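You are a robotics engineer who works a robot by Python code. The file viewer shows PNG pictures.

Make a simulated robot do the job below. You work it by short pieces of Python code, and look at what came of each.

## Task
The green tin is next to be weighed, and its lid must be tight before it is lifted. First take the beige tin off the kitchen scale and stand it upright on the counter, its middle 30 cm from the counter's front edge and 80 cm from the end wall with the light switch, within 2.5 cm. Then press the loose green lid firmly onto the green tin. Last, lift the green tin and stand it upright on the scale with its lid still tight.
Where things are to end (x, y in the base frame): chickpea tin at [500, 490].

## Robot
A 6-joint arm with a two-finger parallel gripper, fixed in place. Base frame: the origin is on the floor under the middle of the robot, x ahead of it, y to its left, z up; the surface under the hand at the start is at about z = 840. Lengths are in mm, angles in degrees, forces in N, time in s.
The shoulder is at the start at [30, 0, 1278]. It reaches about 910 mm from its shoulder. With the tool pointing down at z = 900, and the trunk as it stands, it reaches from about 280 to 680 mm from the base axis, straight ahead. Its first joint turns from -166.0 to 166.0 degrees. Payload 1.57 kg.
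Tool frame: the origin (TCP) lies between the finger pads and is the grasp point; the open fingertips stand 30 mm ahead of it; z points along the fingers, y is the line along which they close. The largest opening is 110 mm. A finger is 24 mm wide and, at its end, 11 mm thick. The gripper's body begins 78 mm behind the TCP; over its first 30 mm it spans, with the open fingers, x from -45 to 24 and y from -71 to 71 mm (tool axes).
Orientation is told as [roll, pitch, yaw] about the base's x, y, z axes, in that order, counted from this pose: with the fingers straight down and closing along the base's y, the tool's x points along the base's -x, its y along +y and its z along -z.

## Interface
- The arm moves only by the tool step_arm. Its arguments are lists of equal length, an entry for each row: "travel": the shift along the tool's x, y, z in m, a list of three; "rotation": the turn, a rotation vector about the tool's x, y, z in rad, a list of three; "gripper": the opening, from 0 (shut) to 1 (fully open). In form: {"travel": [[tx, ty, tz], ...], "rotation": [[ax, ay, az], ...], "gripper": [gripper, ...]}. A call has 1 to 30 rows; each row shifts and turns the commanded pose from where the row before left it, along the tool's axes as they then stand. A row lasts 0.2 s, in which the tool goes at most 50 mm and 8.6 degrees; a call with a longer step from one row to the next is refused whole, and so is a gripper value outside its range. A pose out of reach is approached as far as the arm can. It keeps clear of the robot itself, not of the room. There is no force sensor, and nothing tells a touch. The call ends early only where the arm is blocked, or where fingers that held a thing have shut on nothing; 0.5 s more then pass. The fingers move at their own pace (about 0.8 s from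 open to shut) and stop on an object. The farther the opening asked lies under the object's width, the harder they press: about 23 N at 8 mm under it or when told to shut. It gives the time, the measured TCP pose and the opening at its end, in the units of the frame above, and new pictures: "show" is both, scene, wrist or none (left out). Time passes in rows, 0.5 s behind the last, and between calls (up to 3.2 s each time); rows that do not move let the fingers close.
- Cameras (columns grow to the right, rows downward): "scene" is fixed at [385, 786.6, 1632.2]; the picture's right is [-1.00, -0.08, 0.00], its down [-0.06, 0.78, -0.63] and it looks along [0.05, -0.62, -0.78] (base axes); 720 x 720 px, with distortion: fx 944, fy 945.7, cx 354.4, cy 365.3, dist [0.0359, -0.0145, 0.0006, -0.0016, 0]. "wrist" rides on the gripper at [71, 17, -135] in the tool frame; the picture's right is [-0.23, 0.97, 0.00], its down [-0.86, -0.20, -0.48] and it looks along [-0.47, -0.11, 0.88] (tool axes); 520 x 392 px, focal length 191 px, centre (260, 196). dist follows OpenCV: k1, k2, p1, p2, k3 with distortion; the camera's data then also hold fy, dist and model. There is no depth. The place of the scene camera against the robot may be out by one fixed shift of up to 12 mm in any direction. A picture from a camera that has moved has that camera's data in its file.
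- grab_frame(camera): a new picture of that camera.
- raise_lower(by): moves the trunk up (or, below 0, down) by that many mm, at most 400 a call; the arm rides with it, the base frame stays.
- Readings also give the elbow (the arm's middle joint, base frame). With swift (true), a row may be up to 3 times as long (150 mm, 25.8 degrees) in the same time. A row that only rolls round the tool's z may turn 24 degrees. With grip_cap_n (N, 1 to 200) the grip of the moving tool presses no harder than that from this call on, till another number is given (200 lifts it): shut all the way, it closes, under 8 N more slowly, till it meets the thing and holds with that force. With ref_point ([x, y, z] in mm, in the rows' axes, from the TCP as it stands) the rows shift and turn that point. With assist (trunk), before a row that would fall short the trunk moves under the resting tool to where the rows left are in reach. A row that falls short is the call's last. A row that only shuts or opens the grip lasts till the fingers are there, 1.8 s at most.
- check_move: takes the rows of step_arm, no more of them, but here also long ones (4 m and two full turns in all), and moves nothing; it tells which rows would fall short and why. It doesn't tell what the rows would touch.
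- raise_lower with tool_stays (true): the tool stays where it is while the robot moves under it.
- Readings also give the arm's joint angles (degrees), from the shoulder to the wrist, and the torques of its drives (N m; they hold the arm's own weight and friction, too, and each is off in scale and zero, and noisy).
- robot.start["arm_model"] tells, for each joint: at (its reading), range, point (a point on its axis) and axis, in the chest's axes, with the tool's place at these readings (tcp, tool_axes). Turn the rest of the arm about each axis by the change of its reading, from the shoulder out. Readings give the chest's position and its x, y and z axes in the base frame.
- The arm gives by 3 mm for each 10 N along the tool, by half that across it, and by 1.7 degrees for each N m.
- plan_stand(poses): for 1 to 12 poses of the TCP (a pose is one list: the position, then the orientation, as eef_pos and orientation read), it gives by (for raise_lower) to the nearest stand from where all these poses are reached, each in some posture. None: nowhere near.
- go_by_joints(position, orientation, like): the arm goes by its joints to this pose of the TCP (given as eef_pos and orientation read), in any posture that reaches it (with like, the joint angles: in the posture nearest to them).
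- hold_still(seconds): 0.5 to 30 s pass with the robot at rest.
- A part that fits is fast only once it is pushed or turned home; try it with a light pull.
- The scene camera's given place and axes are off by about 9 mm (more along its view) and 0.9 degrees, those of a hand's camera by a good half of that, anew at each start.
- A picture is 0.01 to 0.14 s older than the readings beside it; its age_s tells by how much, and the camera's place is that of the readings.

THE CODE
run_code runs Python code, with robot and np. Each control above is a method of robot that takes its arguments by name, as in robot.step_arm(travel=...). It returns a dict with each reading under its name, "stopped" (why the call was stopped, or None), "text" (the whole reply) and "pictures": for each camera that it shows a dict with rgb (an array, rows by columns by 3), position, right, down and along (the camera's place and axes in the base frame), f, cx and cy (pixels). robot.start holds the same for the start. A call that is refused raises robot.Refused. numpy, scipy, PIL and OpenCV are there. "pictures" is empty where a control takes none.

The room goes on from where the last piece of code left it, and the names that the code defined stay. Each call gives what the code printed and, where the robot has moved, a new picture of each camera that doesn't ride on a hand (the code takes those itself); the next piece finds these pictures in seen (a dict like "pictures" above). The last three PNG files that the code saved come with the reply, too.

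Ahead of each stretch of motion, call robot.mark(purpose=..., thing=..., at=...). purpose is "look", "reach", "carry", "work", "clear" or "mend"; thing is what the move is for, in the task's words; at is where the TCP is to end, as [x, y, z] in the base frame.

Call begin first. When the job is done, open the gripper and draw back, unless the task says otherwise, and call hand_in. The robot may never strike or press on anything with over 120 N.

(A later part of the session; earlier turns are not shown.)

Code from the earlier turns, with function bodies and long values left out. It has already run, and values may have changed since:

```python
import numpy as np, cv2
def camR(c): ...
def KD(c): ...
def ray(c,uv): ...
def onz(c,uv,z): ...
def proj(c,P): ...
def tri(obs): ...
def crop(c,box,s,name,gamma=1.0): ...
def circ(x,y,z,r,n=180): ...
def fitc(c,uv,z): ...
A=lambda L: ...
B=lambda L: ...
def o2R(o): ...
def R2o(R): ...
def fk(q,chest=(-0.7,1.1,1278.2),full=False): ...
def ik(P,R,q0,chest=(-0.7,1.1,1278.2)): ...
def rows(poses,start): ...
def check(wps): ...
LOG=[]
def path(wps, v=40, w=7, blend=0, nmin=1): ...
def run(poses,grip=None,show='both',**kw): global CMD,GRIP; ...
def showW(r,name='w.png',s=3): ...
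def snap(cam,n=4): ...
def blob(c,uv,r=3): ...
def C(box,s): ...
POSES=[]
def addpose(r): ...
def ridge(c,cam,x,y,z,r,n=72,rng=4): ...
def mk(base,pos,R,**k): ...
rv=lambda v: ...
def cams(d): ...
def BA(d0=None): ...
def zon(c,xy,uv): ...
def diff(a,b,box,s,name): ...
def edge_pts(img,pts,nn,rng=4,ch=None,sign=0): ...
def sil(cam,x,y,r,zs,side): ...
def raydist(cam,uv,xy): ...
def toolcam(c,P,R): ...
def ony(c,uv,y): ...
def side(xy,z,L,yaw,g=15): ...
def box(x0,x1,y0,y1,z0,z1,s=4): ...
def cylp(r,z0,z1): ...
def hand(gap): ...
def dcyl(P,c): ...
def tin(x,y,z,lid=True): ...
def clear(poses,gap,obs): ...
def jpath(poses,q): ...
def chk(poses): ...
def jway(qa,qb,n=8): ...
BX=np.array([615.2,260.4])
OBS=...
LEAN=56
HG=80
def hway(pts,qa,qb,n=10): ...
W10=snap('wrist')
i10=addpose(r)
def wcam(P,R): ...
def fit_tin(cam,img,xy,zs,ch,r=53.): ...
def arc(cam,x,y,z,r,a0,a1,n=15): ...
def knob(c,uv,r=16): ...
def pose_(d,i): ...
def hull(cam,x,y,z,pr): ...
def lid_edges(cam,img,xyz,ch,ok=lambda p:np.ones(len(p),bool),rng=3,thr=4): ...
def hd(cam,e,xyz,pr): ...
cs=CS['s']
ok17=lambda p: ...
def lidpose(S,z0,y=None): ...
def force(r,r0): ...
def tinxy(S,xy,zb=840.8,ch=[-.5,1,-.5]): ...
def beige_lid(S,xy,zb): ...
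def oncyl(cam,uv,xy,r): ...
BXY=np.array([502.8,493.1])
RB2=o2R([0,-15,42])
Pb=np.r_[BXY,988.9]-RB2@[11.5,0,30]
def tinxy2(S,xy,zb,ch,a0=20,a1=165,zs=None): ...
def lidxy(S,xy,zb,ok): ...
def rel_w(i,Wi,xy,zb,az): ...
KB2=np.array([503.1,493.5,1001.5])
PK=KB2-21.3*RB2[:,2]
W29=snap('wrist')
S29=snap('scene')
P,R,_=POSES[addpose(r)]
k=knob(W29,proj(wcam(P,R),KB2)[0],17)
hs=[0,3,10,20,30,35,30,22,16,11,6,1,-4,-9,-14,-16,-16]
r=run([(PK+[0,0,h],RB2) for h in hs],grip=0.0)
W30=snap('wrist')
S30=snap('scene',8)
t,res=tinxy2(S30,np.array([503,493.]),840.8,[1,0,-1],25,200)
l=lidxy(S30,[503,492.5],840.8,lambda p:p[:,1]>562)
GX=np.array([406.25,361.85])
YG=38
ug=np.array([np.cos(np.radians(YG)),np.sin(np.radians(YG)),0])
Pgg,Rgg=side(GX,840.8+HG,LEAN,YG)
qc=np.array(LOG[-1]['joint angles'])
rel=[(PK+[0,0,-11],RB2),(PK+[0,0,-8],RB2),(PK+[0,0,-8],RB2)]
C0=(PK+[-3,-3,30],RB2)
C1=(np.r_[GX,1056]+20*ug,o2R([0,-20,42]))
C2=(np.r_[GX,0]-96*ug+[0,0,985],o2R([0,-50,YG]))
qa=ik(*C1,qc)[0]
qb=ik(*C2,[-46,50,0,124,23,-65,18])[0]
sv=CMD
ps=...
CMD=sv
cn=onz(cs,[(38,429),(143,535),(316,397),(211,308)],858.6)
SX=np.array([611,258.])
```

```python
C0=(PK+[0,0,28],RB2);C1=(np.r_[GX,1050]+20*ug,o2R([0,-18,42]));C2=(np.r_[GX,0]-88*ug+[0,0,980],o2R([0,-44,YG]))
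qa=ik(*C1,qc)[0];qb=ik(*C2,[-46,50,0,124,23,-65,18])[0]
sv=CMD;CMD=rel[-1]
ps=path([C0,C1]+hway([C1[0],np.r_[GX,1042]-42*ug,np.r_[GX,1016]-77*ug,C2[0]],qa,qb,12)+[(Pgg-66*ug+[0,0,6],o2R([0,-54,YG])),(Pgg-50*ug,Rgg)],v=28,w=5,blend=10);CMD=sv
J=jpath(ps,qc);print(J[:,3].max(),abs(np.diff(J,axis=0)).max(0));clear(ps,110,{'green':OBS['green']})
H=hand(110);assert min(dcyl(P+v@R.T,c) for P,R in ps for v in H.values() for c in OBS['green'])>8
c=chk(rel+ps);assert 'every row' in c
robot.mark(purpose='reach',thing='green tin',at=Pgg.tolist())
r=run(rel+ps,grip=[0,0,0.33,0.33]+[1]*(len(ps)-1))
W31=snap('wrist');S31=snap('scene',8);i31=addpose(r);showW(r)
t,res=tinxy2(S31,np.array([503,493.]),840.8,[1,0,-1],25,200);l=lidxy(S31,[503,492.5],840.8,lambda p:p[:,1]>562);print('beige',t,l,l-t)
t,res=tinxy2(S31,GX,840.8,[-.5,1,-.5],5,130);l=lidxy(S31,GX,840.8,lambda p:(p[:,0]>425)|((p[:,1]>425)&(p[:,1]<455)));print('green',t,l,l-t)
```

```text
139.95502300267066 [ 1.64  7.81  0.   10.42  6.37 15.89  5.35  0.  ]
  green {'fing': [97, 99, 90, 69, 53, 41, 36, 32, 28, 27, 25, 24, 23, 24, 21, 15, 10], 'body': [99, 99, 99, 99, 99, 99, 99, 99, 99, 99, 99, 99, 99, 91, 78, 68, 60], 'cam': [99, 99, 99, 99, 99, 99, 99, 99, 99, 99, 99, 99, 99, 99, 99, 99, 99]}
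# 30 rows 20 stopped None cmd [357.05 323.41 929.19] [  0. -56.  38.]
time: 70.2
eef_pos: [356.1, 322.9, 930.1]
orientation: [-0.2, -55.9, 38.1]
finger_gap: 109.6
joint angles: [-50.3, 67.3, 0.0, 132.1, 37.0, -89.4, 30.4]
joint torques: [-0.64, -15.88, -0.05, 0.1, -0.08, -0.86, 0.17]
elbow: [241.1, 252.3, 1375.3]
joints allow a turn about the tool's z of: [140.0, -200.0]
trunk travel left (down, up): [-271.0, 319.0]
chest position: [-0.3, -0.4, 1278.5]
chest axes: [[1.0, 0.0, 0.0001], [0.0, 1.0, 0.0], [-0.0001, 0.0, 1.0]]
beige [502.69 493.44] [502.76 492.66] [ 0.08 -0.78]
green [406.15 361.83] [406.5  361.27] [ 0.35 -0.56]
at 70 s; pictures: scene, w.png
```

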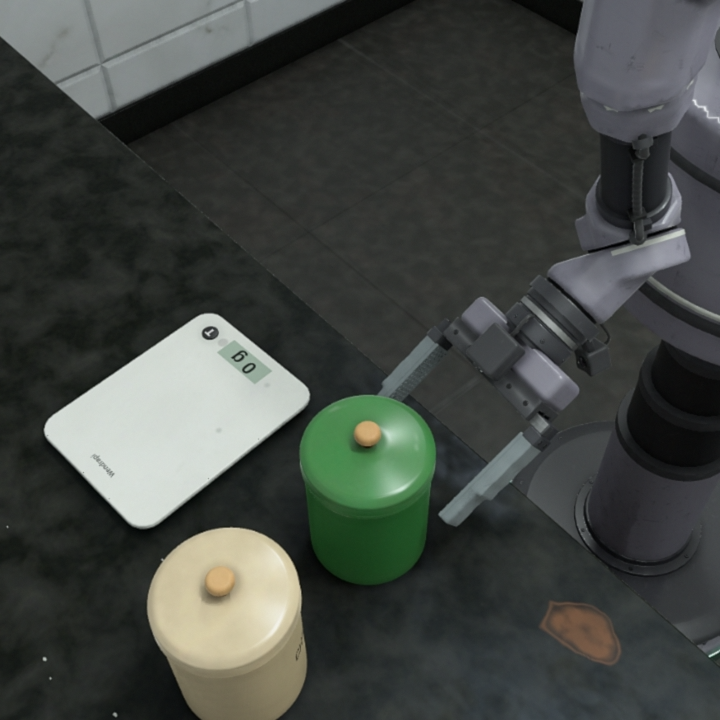

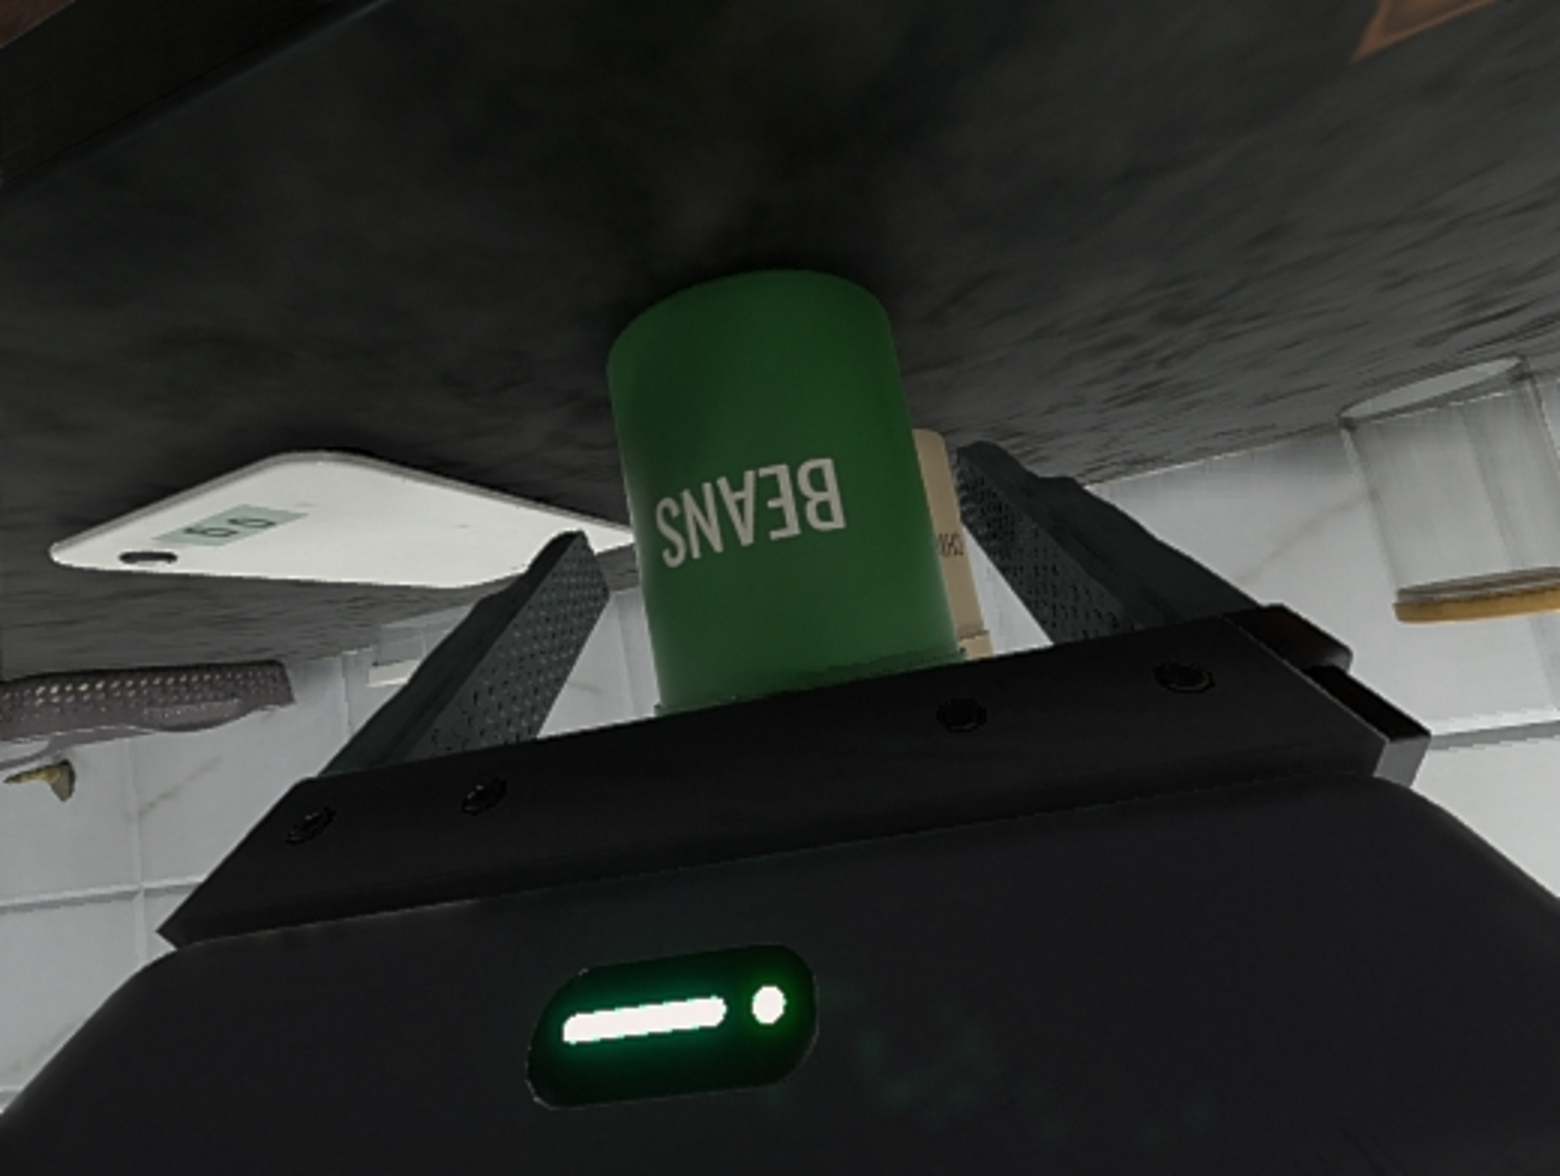

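```python
P,R,_=POSES[i31];cw=wcam(P,R)
xy,E=fit_tin(cw,W31['rgb'],GX,np.arange(851,959,8.),[-.5,1,-.5]);print(xy,R.T@(np.r_[xy,921]-P))
xy2,E=fit_tin(cw,W31['rgb'],GX,np.arange(851,959,8.),[1/3]*3);print(xy2,R.T@(np.r_[xy2,921]-P))
P0,R0_,_=POSES[i10];cw0=wcam(P0,R0_);xy0,E=fit_tin(cw0,W10['rgb'],BX,np.arange(868,976,8.),[1,0,-1]);print('beige then',xy0,R0_.T@(np.r_[xy0,938]-P0))
a=np.vstack([W10['rgb'][205:245,210:335],W31['rgb'][205:245,210:335],W10['rgb'][82:112,195:320],W31['rgb'][82:112,195:320]]);crop(a,(0,0,125,140),10,'a.png',0.7)
```

```text
1 [53.58 53.59 53.53 53.65 53.71 53.68 53.65 53.31 53.54 53.27 52.92 53.   53.23 53.2 ] [8. 7. 5. 5. 4. 4. 2. 3. 4. 5. 5. 6. 5. 5.]
-1 [52.66 52.66 52.61 52.51 52.57 52.22 51.98 52.21 52.06 52.02 52.13 52.08 52.1  52.01] [8. 9. 9. 9. 9. 8. 7. 8. 7. 7. 6. 5. 5. 5.]
[407.11 361.67] [-28.38  -0.76  58.15]
1 [53.92 53.43 53.38 53.57 53.76 54.03 51.87 53.95 52.69 53.36 53.28 53.19 53.3  53.31] [11.  9. 11. 18. 36. 49. 21. 28. 25. 32. 49. 56. 56. 50.]
-1 [52.65 52.23 51.68 52.02 52.22 52.44 52.48 52.52 52.35 53.41 51.65 51.65 51.51 51.55] [ 5.  4.  4.  5. 10. 37. 47. 39. 39. 20. 23. 21. 21. 21.]
[407.28 361.75] [-28.48  -0.8   58.3 ]
1 [53.97 54.13 54.34 54.56 54.62 54.66 54.63 54.52 54.22 54.02 54.32 54.2  54.23 54.39] [ 7.  8.  8.  9. 10.  9.  8.  8.  8.  8.  9.  9.  8.  9.]
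-1 [51.84 51.82 51.86 52.49 52.42 52.36 52.23 52.16 51.81 51.99 51.93 51.88 51.76 51.78] [ 8.  7.  8.  9. 10.  9.  9.  9. 10. 10. 10. 10. 10. 10.]
beige then [614.85 259.06] [-27.88   0.59  56.55]
at 70 s; pictures: a.png
```

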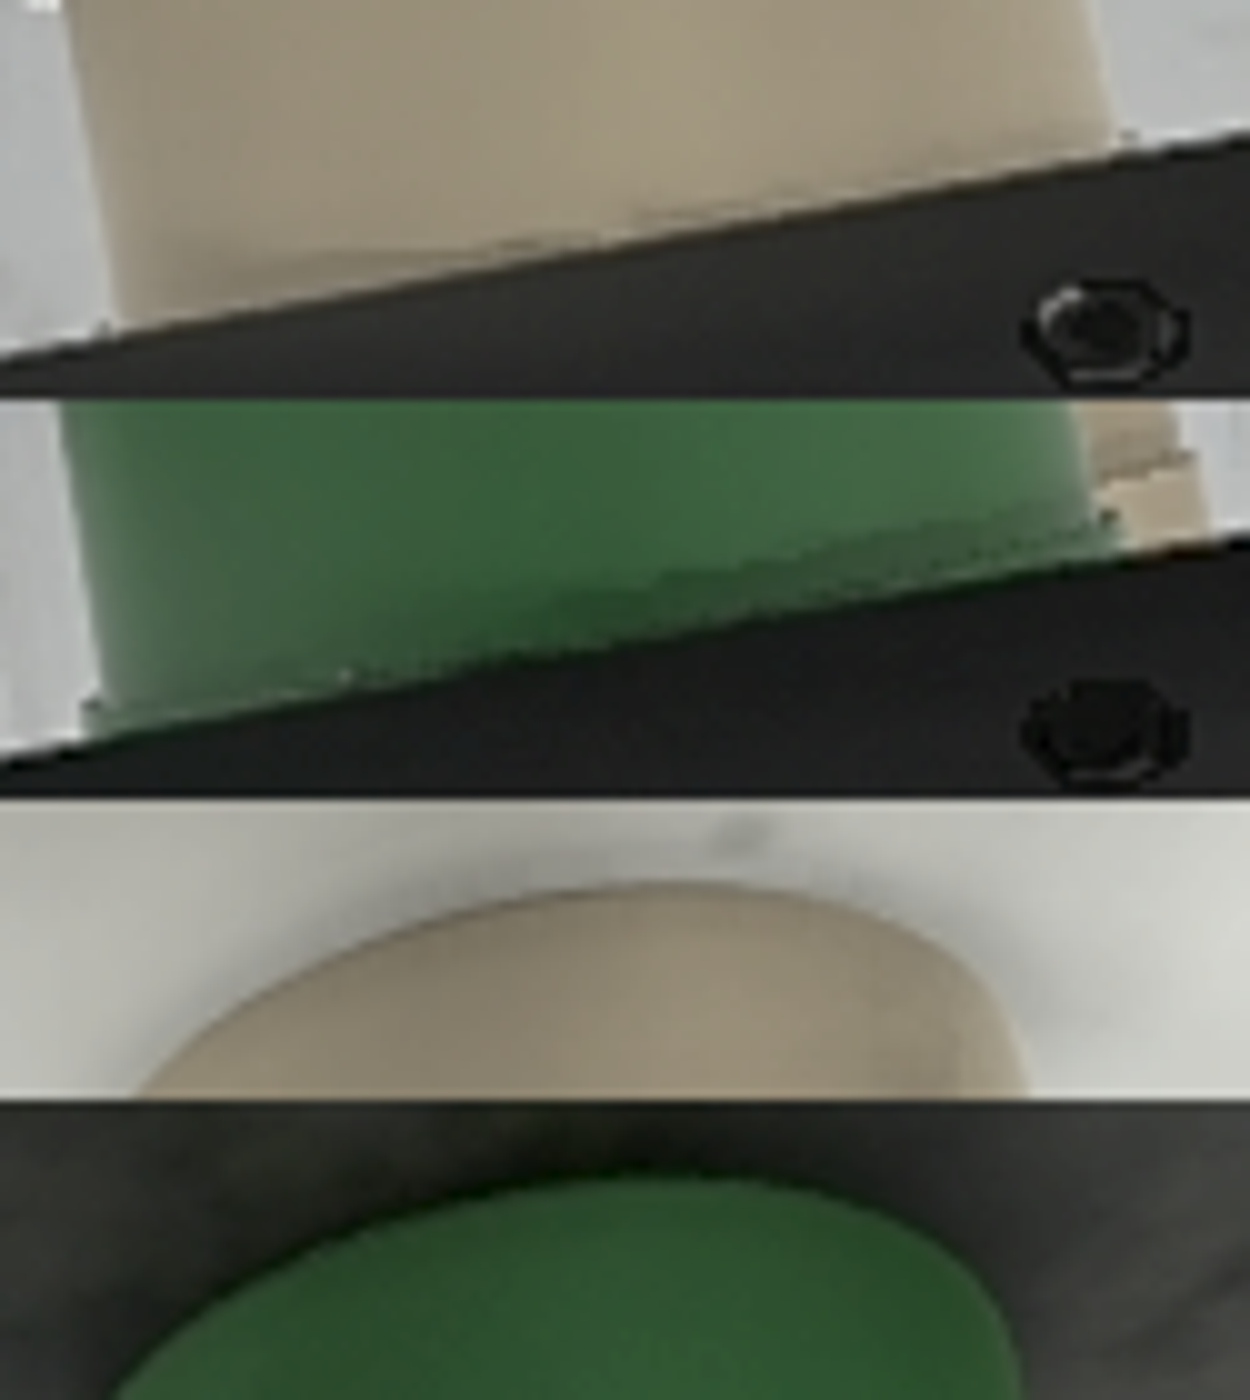

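```python
vg=np.array([-ug[1],ug[0],0]);Pgg2=Pgg-0.6*vg-[0,0,0.5]
ps=path([(Pgg2,Rgg)],v=9)
r=run(ps+[ps[-1]],grip=[1]*len(ps)+[0.8])
W32=snap('wrist');S32=snap('scene',8);i32=addpose(r);showW(r);diff(S31,S32,(280,350,500,600),5,'c.png')
SX=np.array([610,257.]);YS=22;ZS=858.6+HG-0.5
wp=[side(GX,966,LEAN,YG),side((500,300),972,LEAN,30),side(SX,968,LEAN,YS),side(SX,ZS+10,LEAN,YS)]
pc=path(wp,v=24,w=5,blend=22);print(len(pc));print(np.array([p+15*R[:,2]-[0,0,79.5] for p,R in pc]))
clear(pc,106,{'beige':OBS['beige'],'table':OBS['table']});print([int(np.linalg.norm((p+15*R[:,2])[:2]-BXY)-111) for p,R in pc]);print(chk(pc+[side(SX,ZS-2,LEAN,YS)]))
```

```text
# 31 rows 9 stopped None cmd [396.82 353.72 928.69] [  0. -56.  38.]
time: 72.8
eef_pos: [396.6, 353.1, 928.2]
orientation: [-0.3, -56.1, 37.9]
finger_gap: 104.6
joint angles: [-48.2, 66.2, 0.0, 123.8, 31.6, -77.8, 23.8]
joint torques: [-1.26, -17.47, -0.32, -0.46, -0.7, -0.83, -0.01]
elbow: [250.3, 245.7, 1381.3]
joints allow a turn about the tool's z of: [140.0, -190.0]
trunk travel left (down, up): [-271.0, 319.0]
chest position: [-0.1, -0.5, 1278.5]
chest axes: [[1.0, 0.0, -0.0001], [0.0, 1.0, 0.0001], [0.0001, -0.0001, 1.0]]
15
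[[406.56 361.46 848.32]
 [406.44 361.61 863.37]
 [410.89 358.8  880.74]
 [424.87 349.59 887.69]
 [443.96 337.01 888.91]
 [463.04 324.42 890.13]
 [482.12 311.83 891.35]
 [501.81 300.46 892.  ]
 [522.57 291.19 891.68]
 [543.81 282.9  890.91]
 [565.05 274.6  890.14]
 [586.27 266.29 889.36]
 [603.27 259.58 884.23]
 [610.   257.   876.12]
 [610.   257.   868.6 ]]
  beige {'fing': [85, 85, 81, 74, 67, 65, 67, 73, 81, 92, 99, 99, 99, 99, 99], 'body': [99, 99, 99, 99, 99, 99, 99, 99, 99, 99, 99, 99, 99, 99, 99], 'cam': [99, 99, 99, 99, 99, 99, 99, 99, 99, 99, 99, 99, 99, 99, 99]}
  table {'fing': [51, 67, 84, 91, 92, 93, 95, 95, 95, 94, 93, 93, 87, 79, 72], 'body': [99, 99, 99, 99, 99, 99, 99, 99, 99, 99, 99, 99, 99, 99, 99], 'cam': [67, 82, 99, 99, 99, 99, 99, 99, 99, 99, 99, 99, 99, 95, 87]}
[52, 52, 51, 52, 55, 62, 71, 81, 91, 103, 116, 130, 143, 148, 148]
every row is in reach
at 73 s; pictures: scene, w.png, c.png
```

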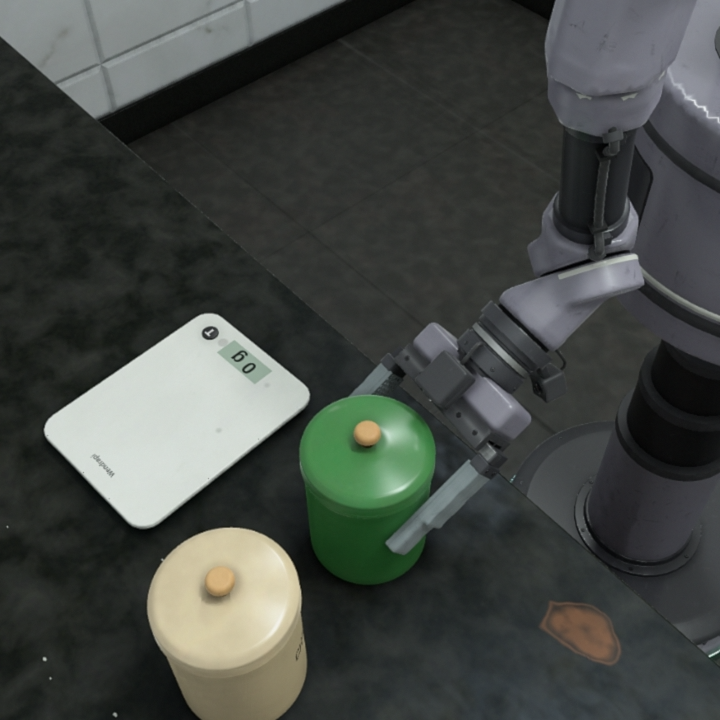

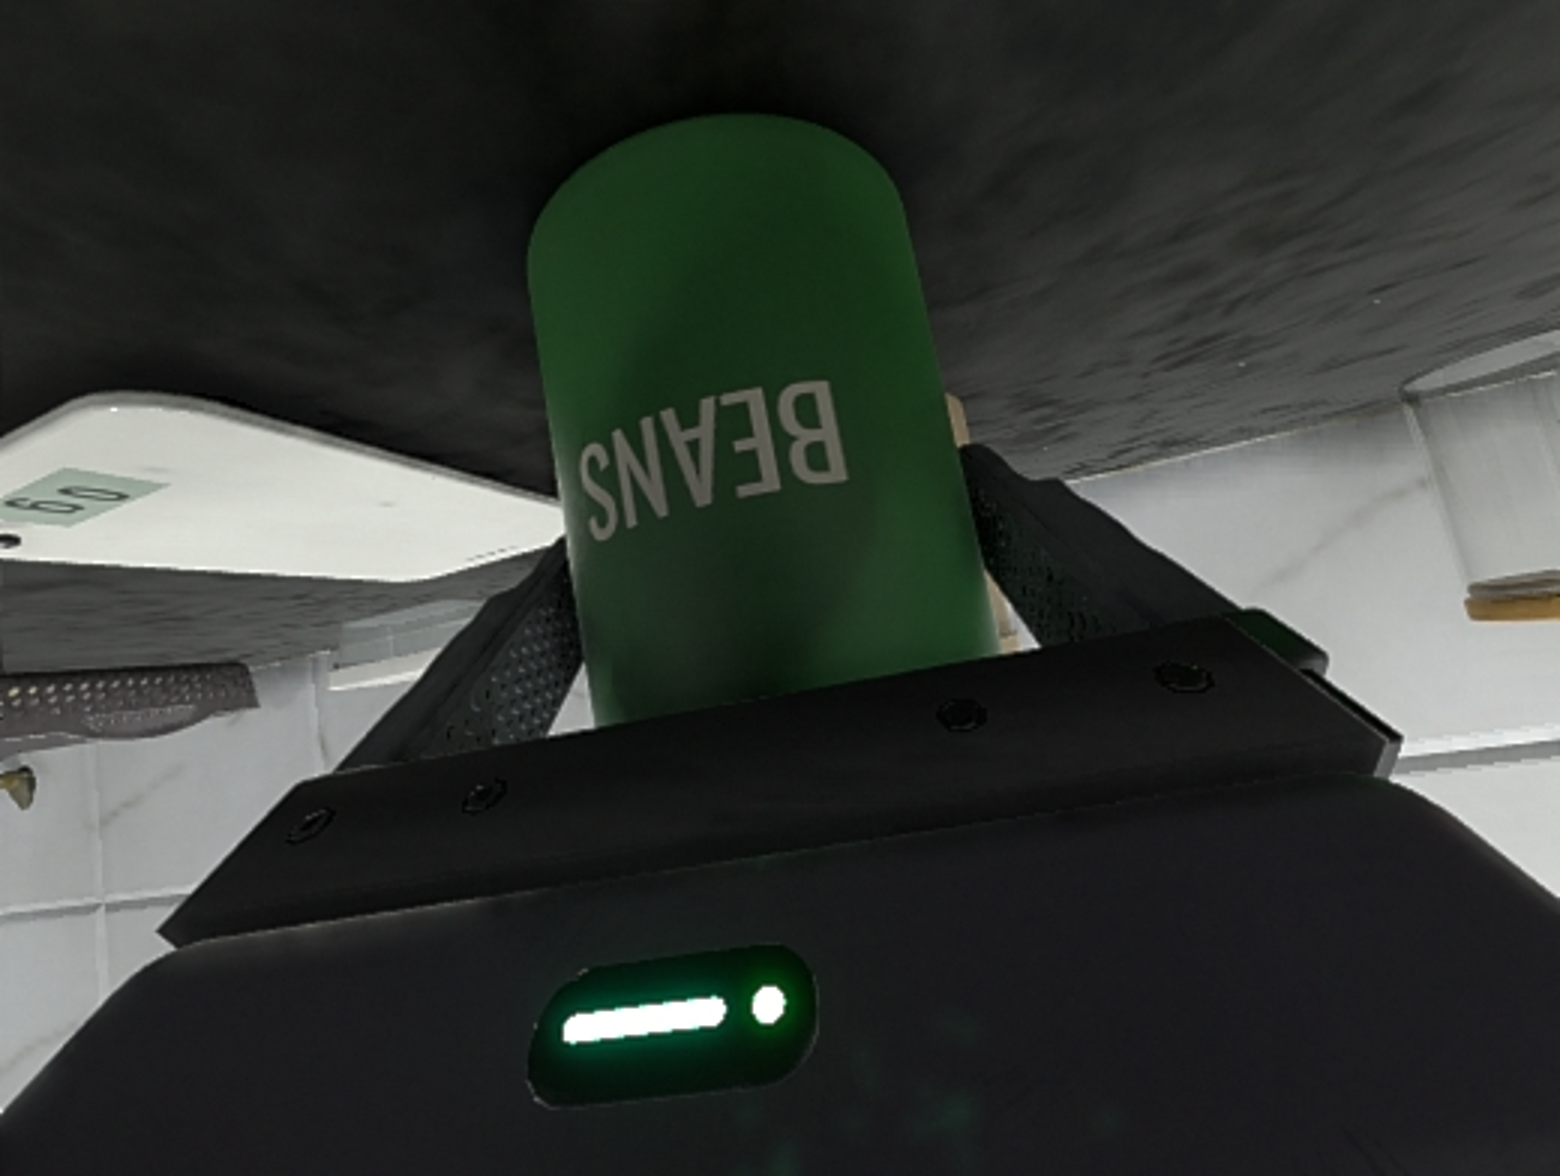

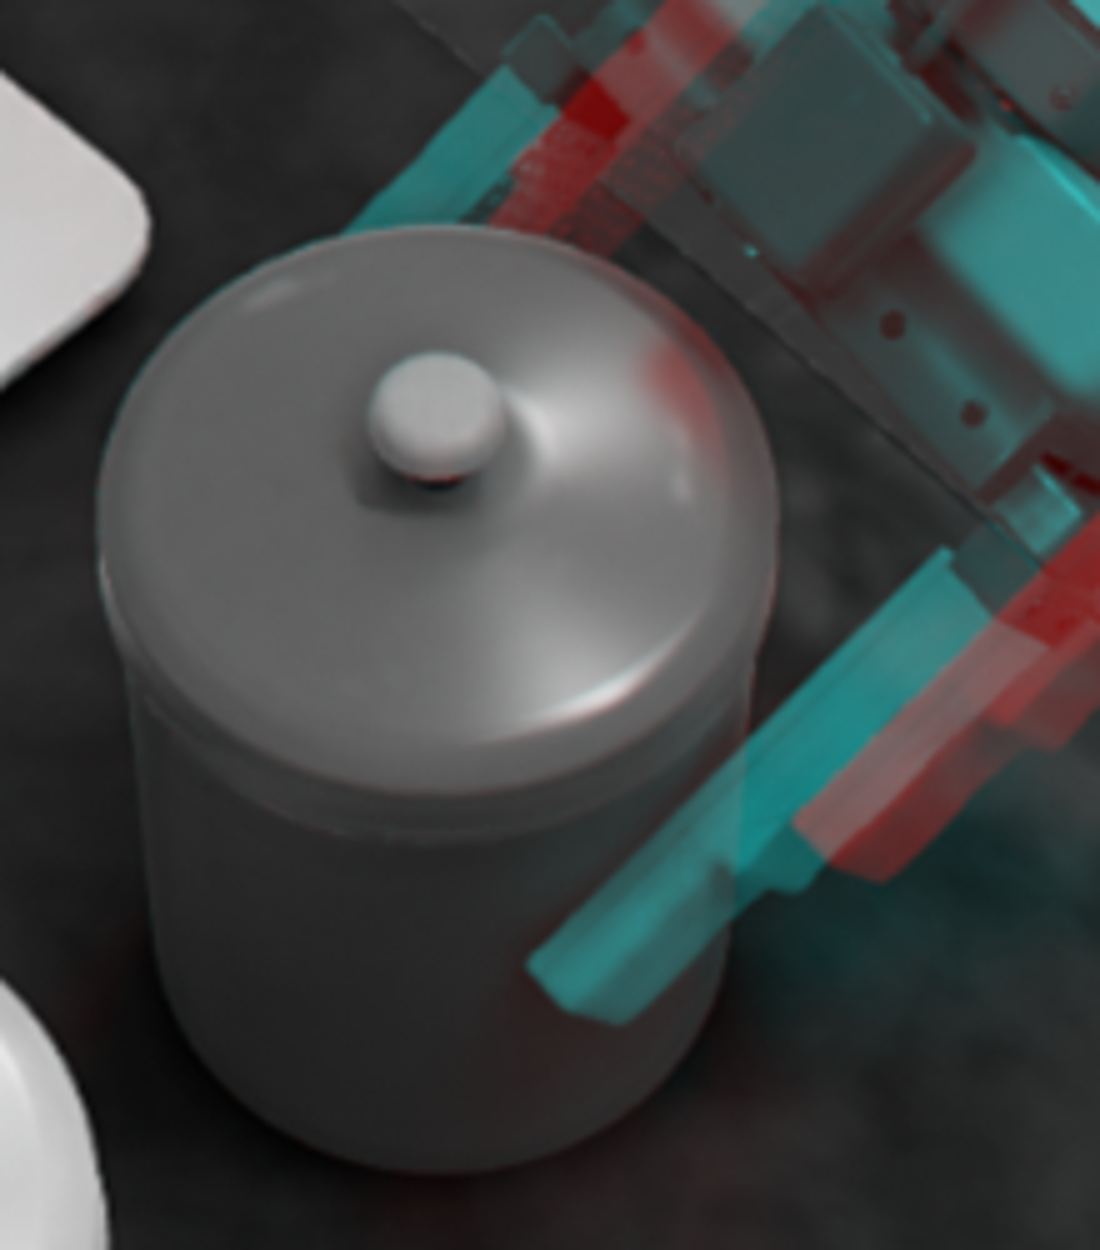

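```python
SX=np.array([611,258.])
wp=[side(GX,966,LEAN,YG),side((500,302),970,LEAN,30),side(SX,966,LEAN,YS),side(SX,ZS+10,LEAN,YS)]
pc=[(CMD[0]+[0,0,2.5],CMD[1])]+path(wp,v=22,w=5,blend=22)+[side(SX,ZS+h,LEAN,YS) for h in(5.5,2.5,0.5,-0.7)]
robot.mark(purpose='carry',thing='green tin',at=pc[-1][0].tolist())
r=run(pc)
W33=snap('wrist');S33=snap('scene',8);i33=addpose(r);showW(r)
```

```text
# 32 rows 21 stopped None cmd [599.47 253.34 945.79] [ -0. -56.  22.]
time: 77.2
eef_pos: [599.4, 253.6, 946.7]
orientation: [-0.3, -56.1, 21.8]
finger_gap: 104.6
joint angles: [-25.2, 65.4, 0.0, 103.9, 18.1, -53.0, 13.0]
joint torques: [-0.55, -21.13, -0.84, -4.08, -0.04, -1.43, 0.19]
elbow: [327.2, 140.0, 1389.2]
joints allow a turn about the tool's z of: [160.0, -180.0]
trunk travel left (down, up): [-271.0, 319.0]
chest position: [-0.0, -0.3, 1278.5]
chest axes: [[1.0, 0.0, -0.0002], [0.0, 1.0, -0.0001], [0.0002, 0.0001, 1.0]]
at 77 s; pictures: scene, w.png
```

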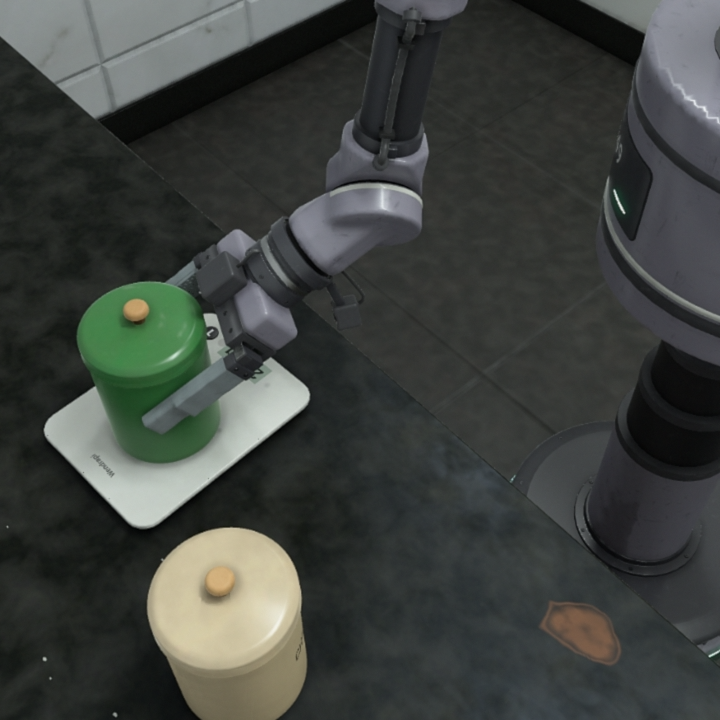

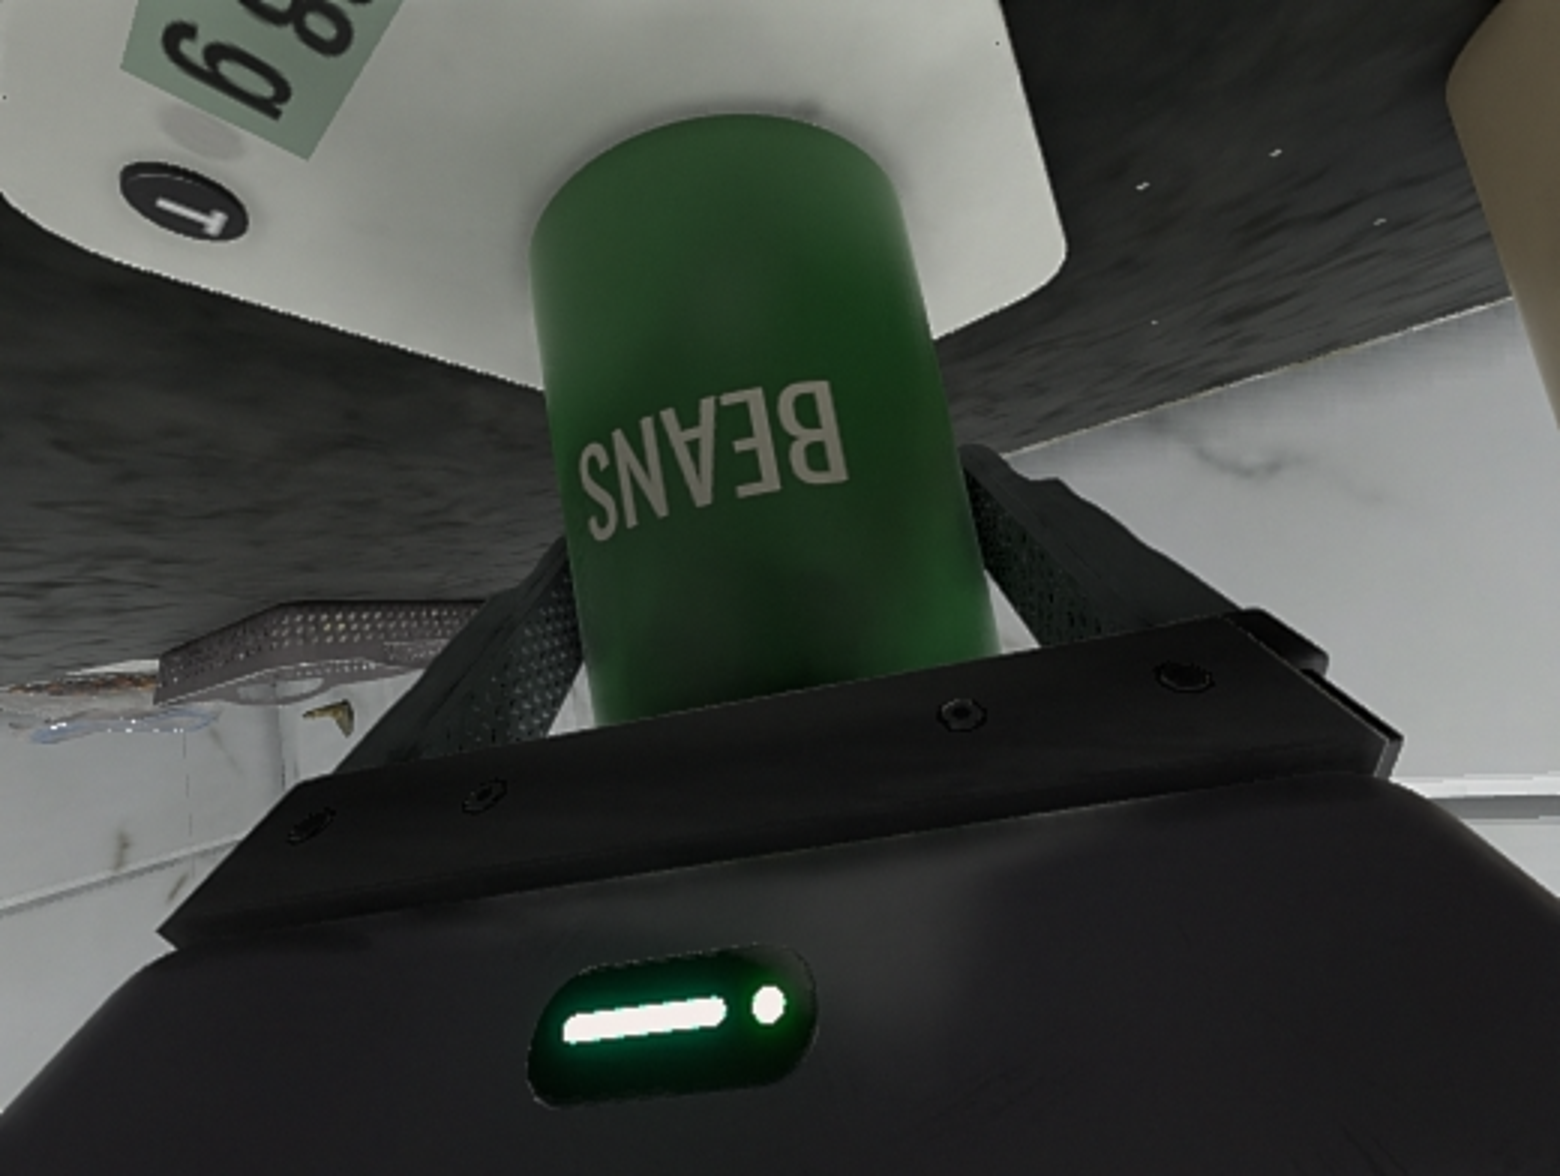

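```python
us=np.array([np.cos(np.radians(YS)),np.sin(np.radians(YS)),0]);P0=CMD[0]-[0,0,0.7];Rs=CMD[1]
ps=[(P0,Rs),(P0,Rs)]+[(P0-d*us+[0,0,h],Rs) for d,h in((4,0),(12,1),(24,2),(40,4),(62,13),(86,32),(104,54),(113,68),(116,73))]
OBS['green']=tin(*SX,858.6);clear(ps,110,{k:OBS[k] for k in('beige','green')});c=chk(ps);assert 'every row' in c
robot.mark(purpose='clear',thing='green tin',at=ps[-1][0].tolist())
r=run(ps,grip=[0.8]+[1]*(len(ps)-1))
W34=snap('wrist');S34=snap('scene',8);i34=addpose(r);showW(r)
t,res=tinxy2(S34,np.array([503,493.]),840.8,[1,0,-1],25,200);l=lidxy(S34,[503,492.5],840.8,lambda p:p[:,1]>562);print('beige',t,l,l-t)
t=SX
for it in range(2): t,res=tinxy2(S34,t,858.6,[-.5,1,-.5],40,170)
l=lidxy(S34,t,858.6,lambda p:(p[:,0]<100)|((p[:,0]>170)&(p[:,0]<190)));print('green',t,l,l-t,res)
crop(S34,(30,250,330,540),4,'a.png')
```

```text
beige {'fing': [99, 99, 99, 99, 99, 99, 99, 99, 99, 99, 99], 'body': [99, 99, 99, 99, 99, 99, 99, 99, 99, 99, 99], 'cam': [99, 99, 99, 99, 99, 99, 99, 99, 99, 99, 99]}
  green {'fing': [2, 2, 2, 2, 2, 6, 17, 33, 46, 54, 58], 'body': [14, 14, 17, 24, 35, 51, 75, 99, 99, 99, 99], 'cam': [93, 93, 97, 99, 99, 99, 99, 99, 99, 99, 99]}
# 33 rows 11 stopped None cmd [ 491.92  209.89 1018.09] [ -0. -56.  22.]
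time: 80.0
eef_pos: [490.7, 209.4, 1019.3]
orientation: [-0.2, -56.1, 22.0]
finger_gap: 110.2
joint angles: [-26.4, 49.6, 0.0, 133.3, 23.6, -69.3, 19.2]
joint torques: [-1.3, -15.89, -0.5, -2.05, 0.03, -0.86, 0.14]
elbow: [286.2, 126.4, 1473.0]
joints allow a turn about the tool's z of: [150.0, -190.0]
trunk travel left (down, up): [-271.0, 319.0]
chest position: [-0.3, -0.4, 1278.5]
chest axes: [[1.0, 0.0, 0.0001], [0.0, 1.0, 0.0], [-0.0001, 0.0, 1.0]]
beige [502.68 493.5 ] [502.78 492.67] [ 0.1  -0.83]
green [610.09 257.85] [609.96 258.01] [-0.13  0.16] [-0.3 -0.  -0.1 -0.2  0.2  0.2  0.2  0.  -0.1  0.1 -0.2  0.1 -0.2 -0.2]
at 80 s; pictures: scene, w.png, a.png
```

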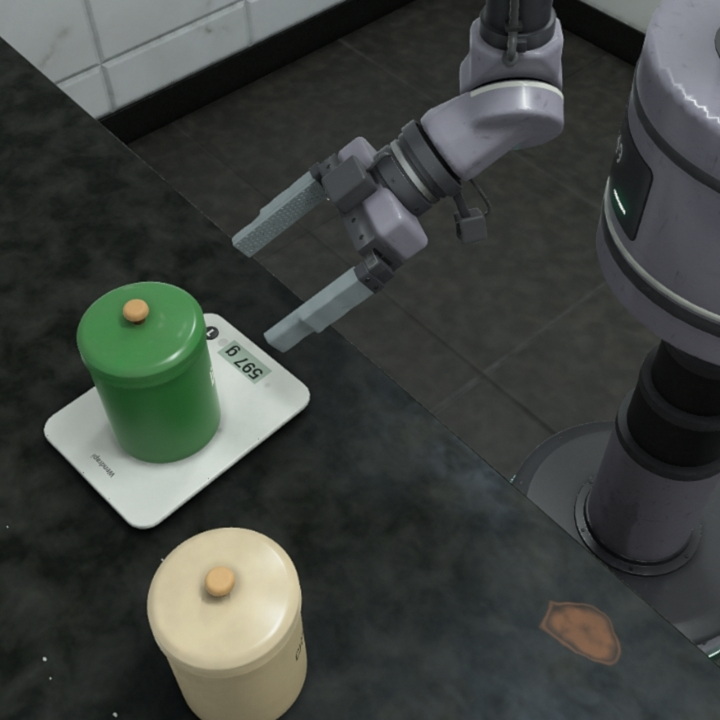

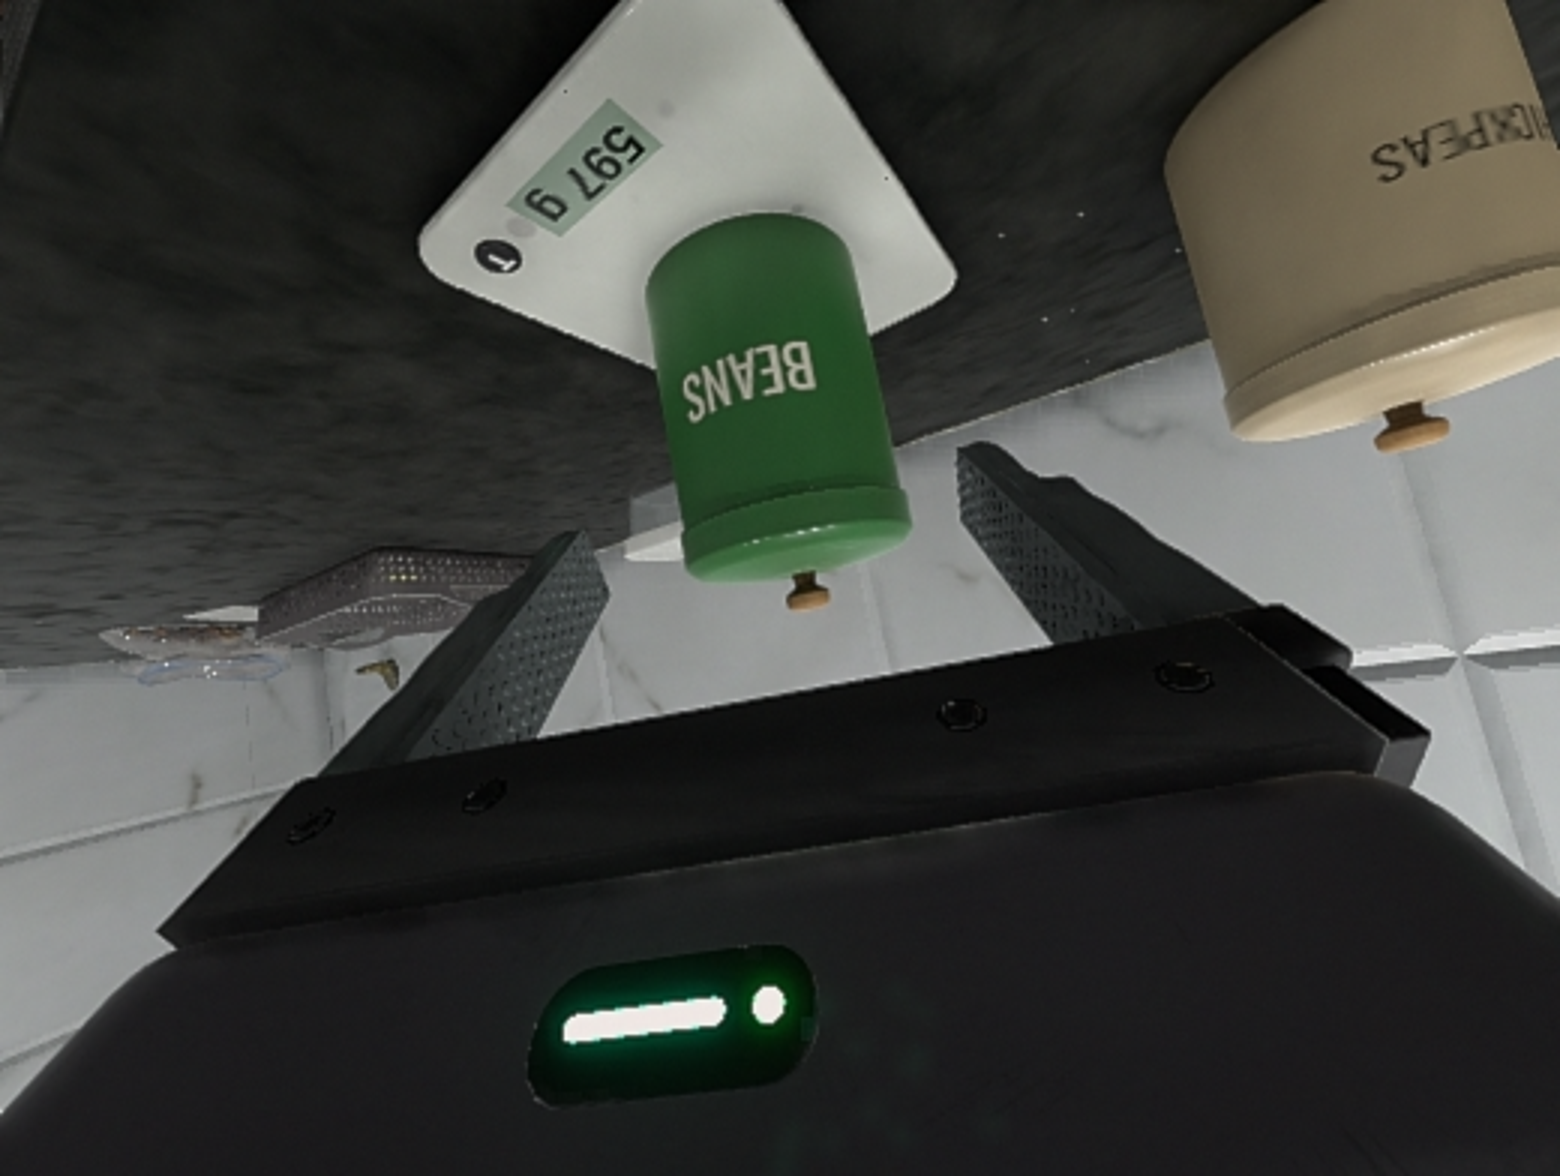

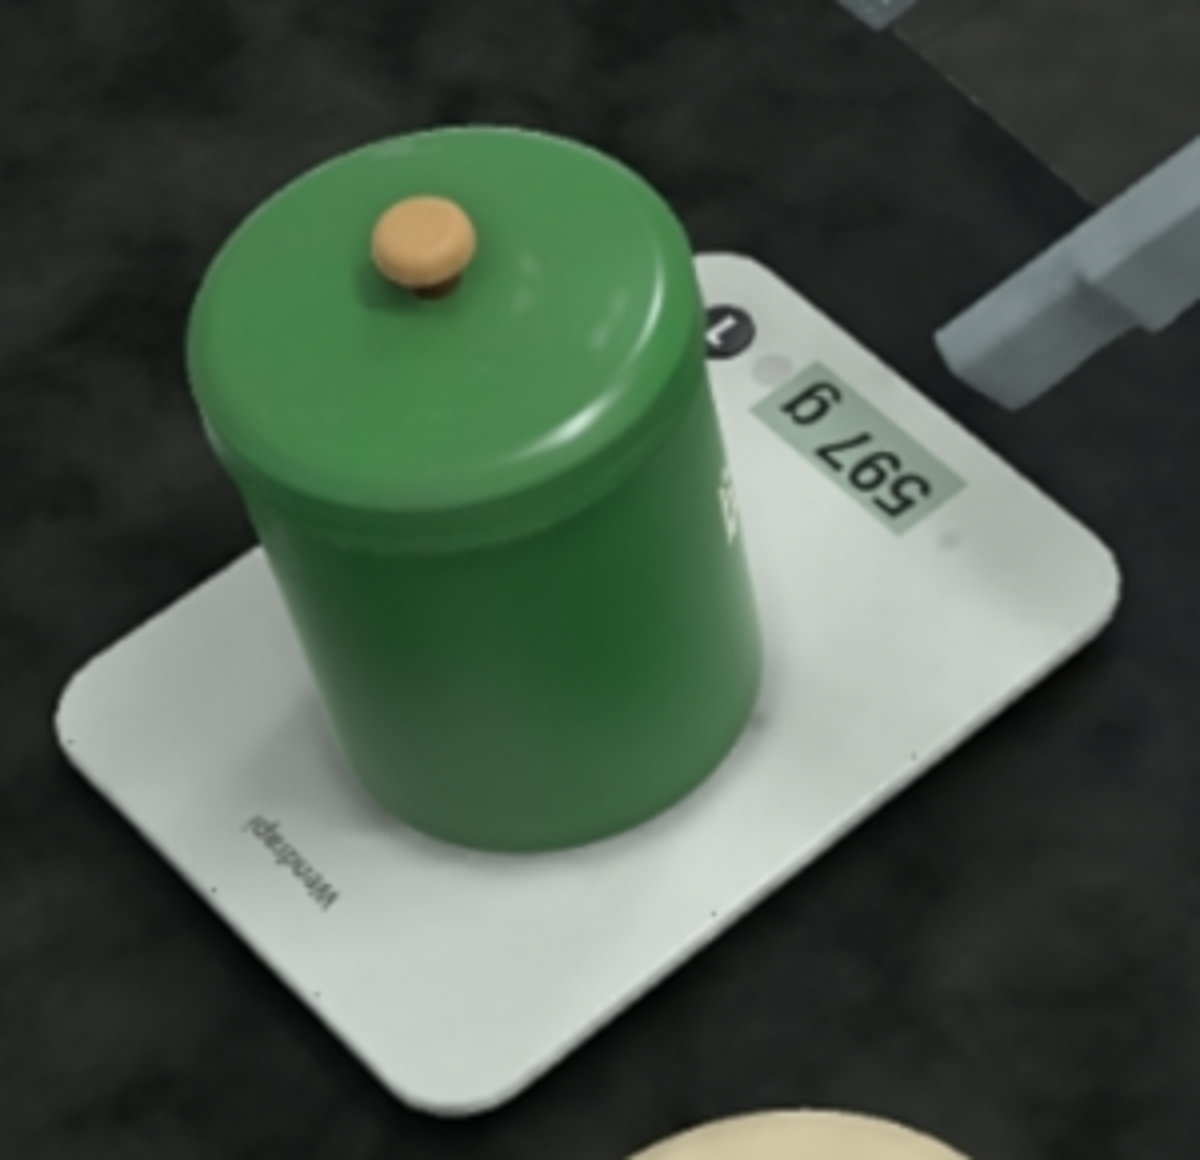

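Request:
hand_in()

```text
Handed in.
```

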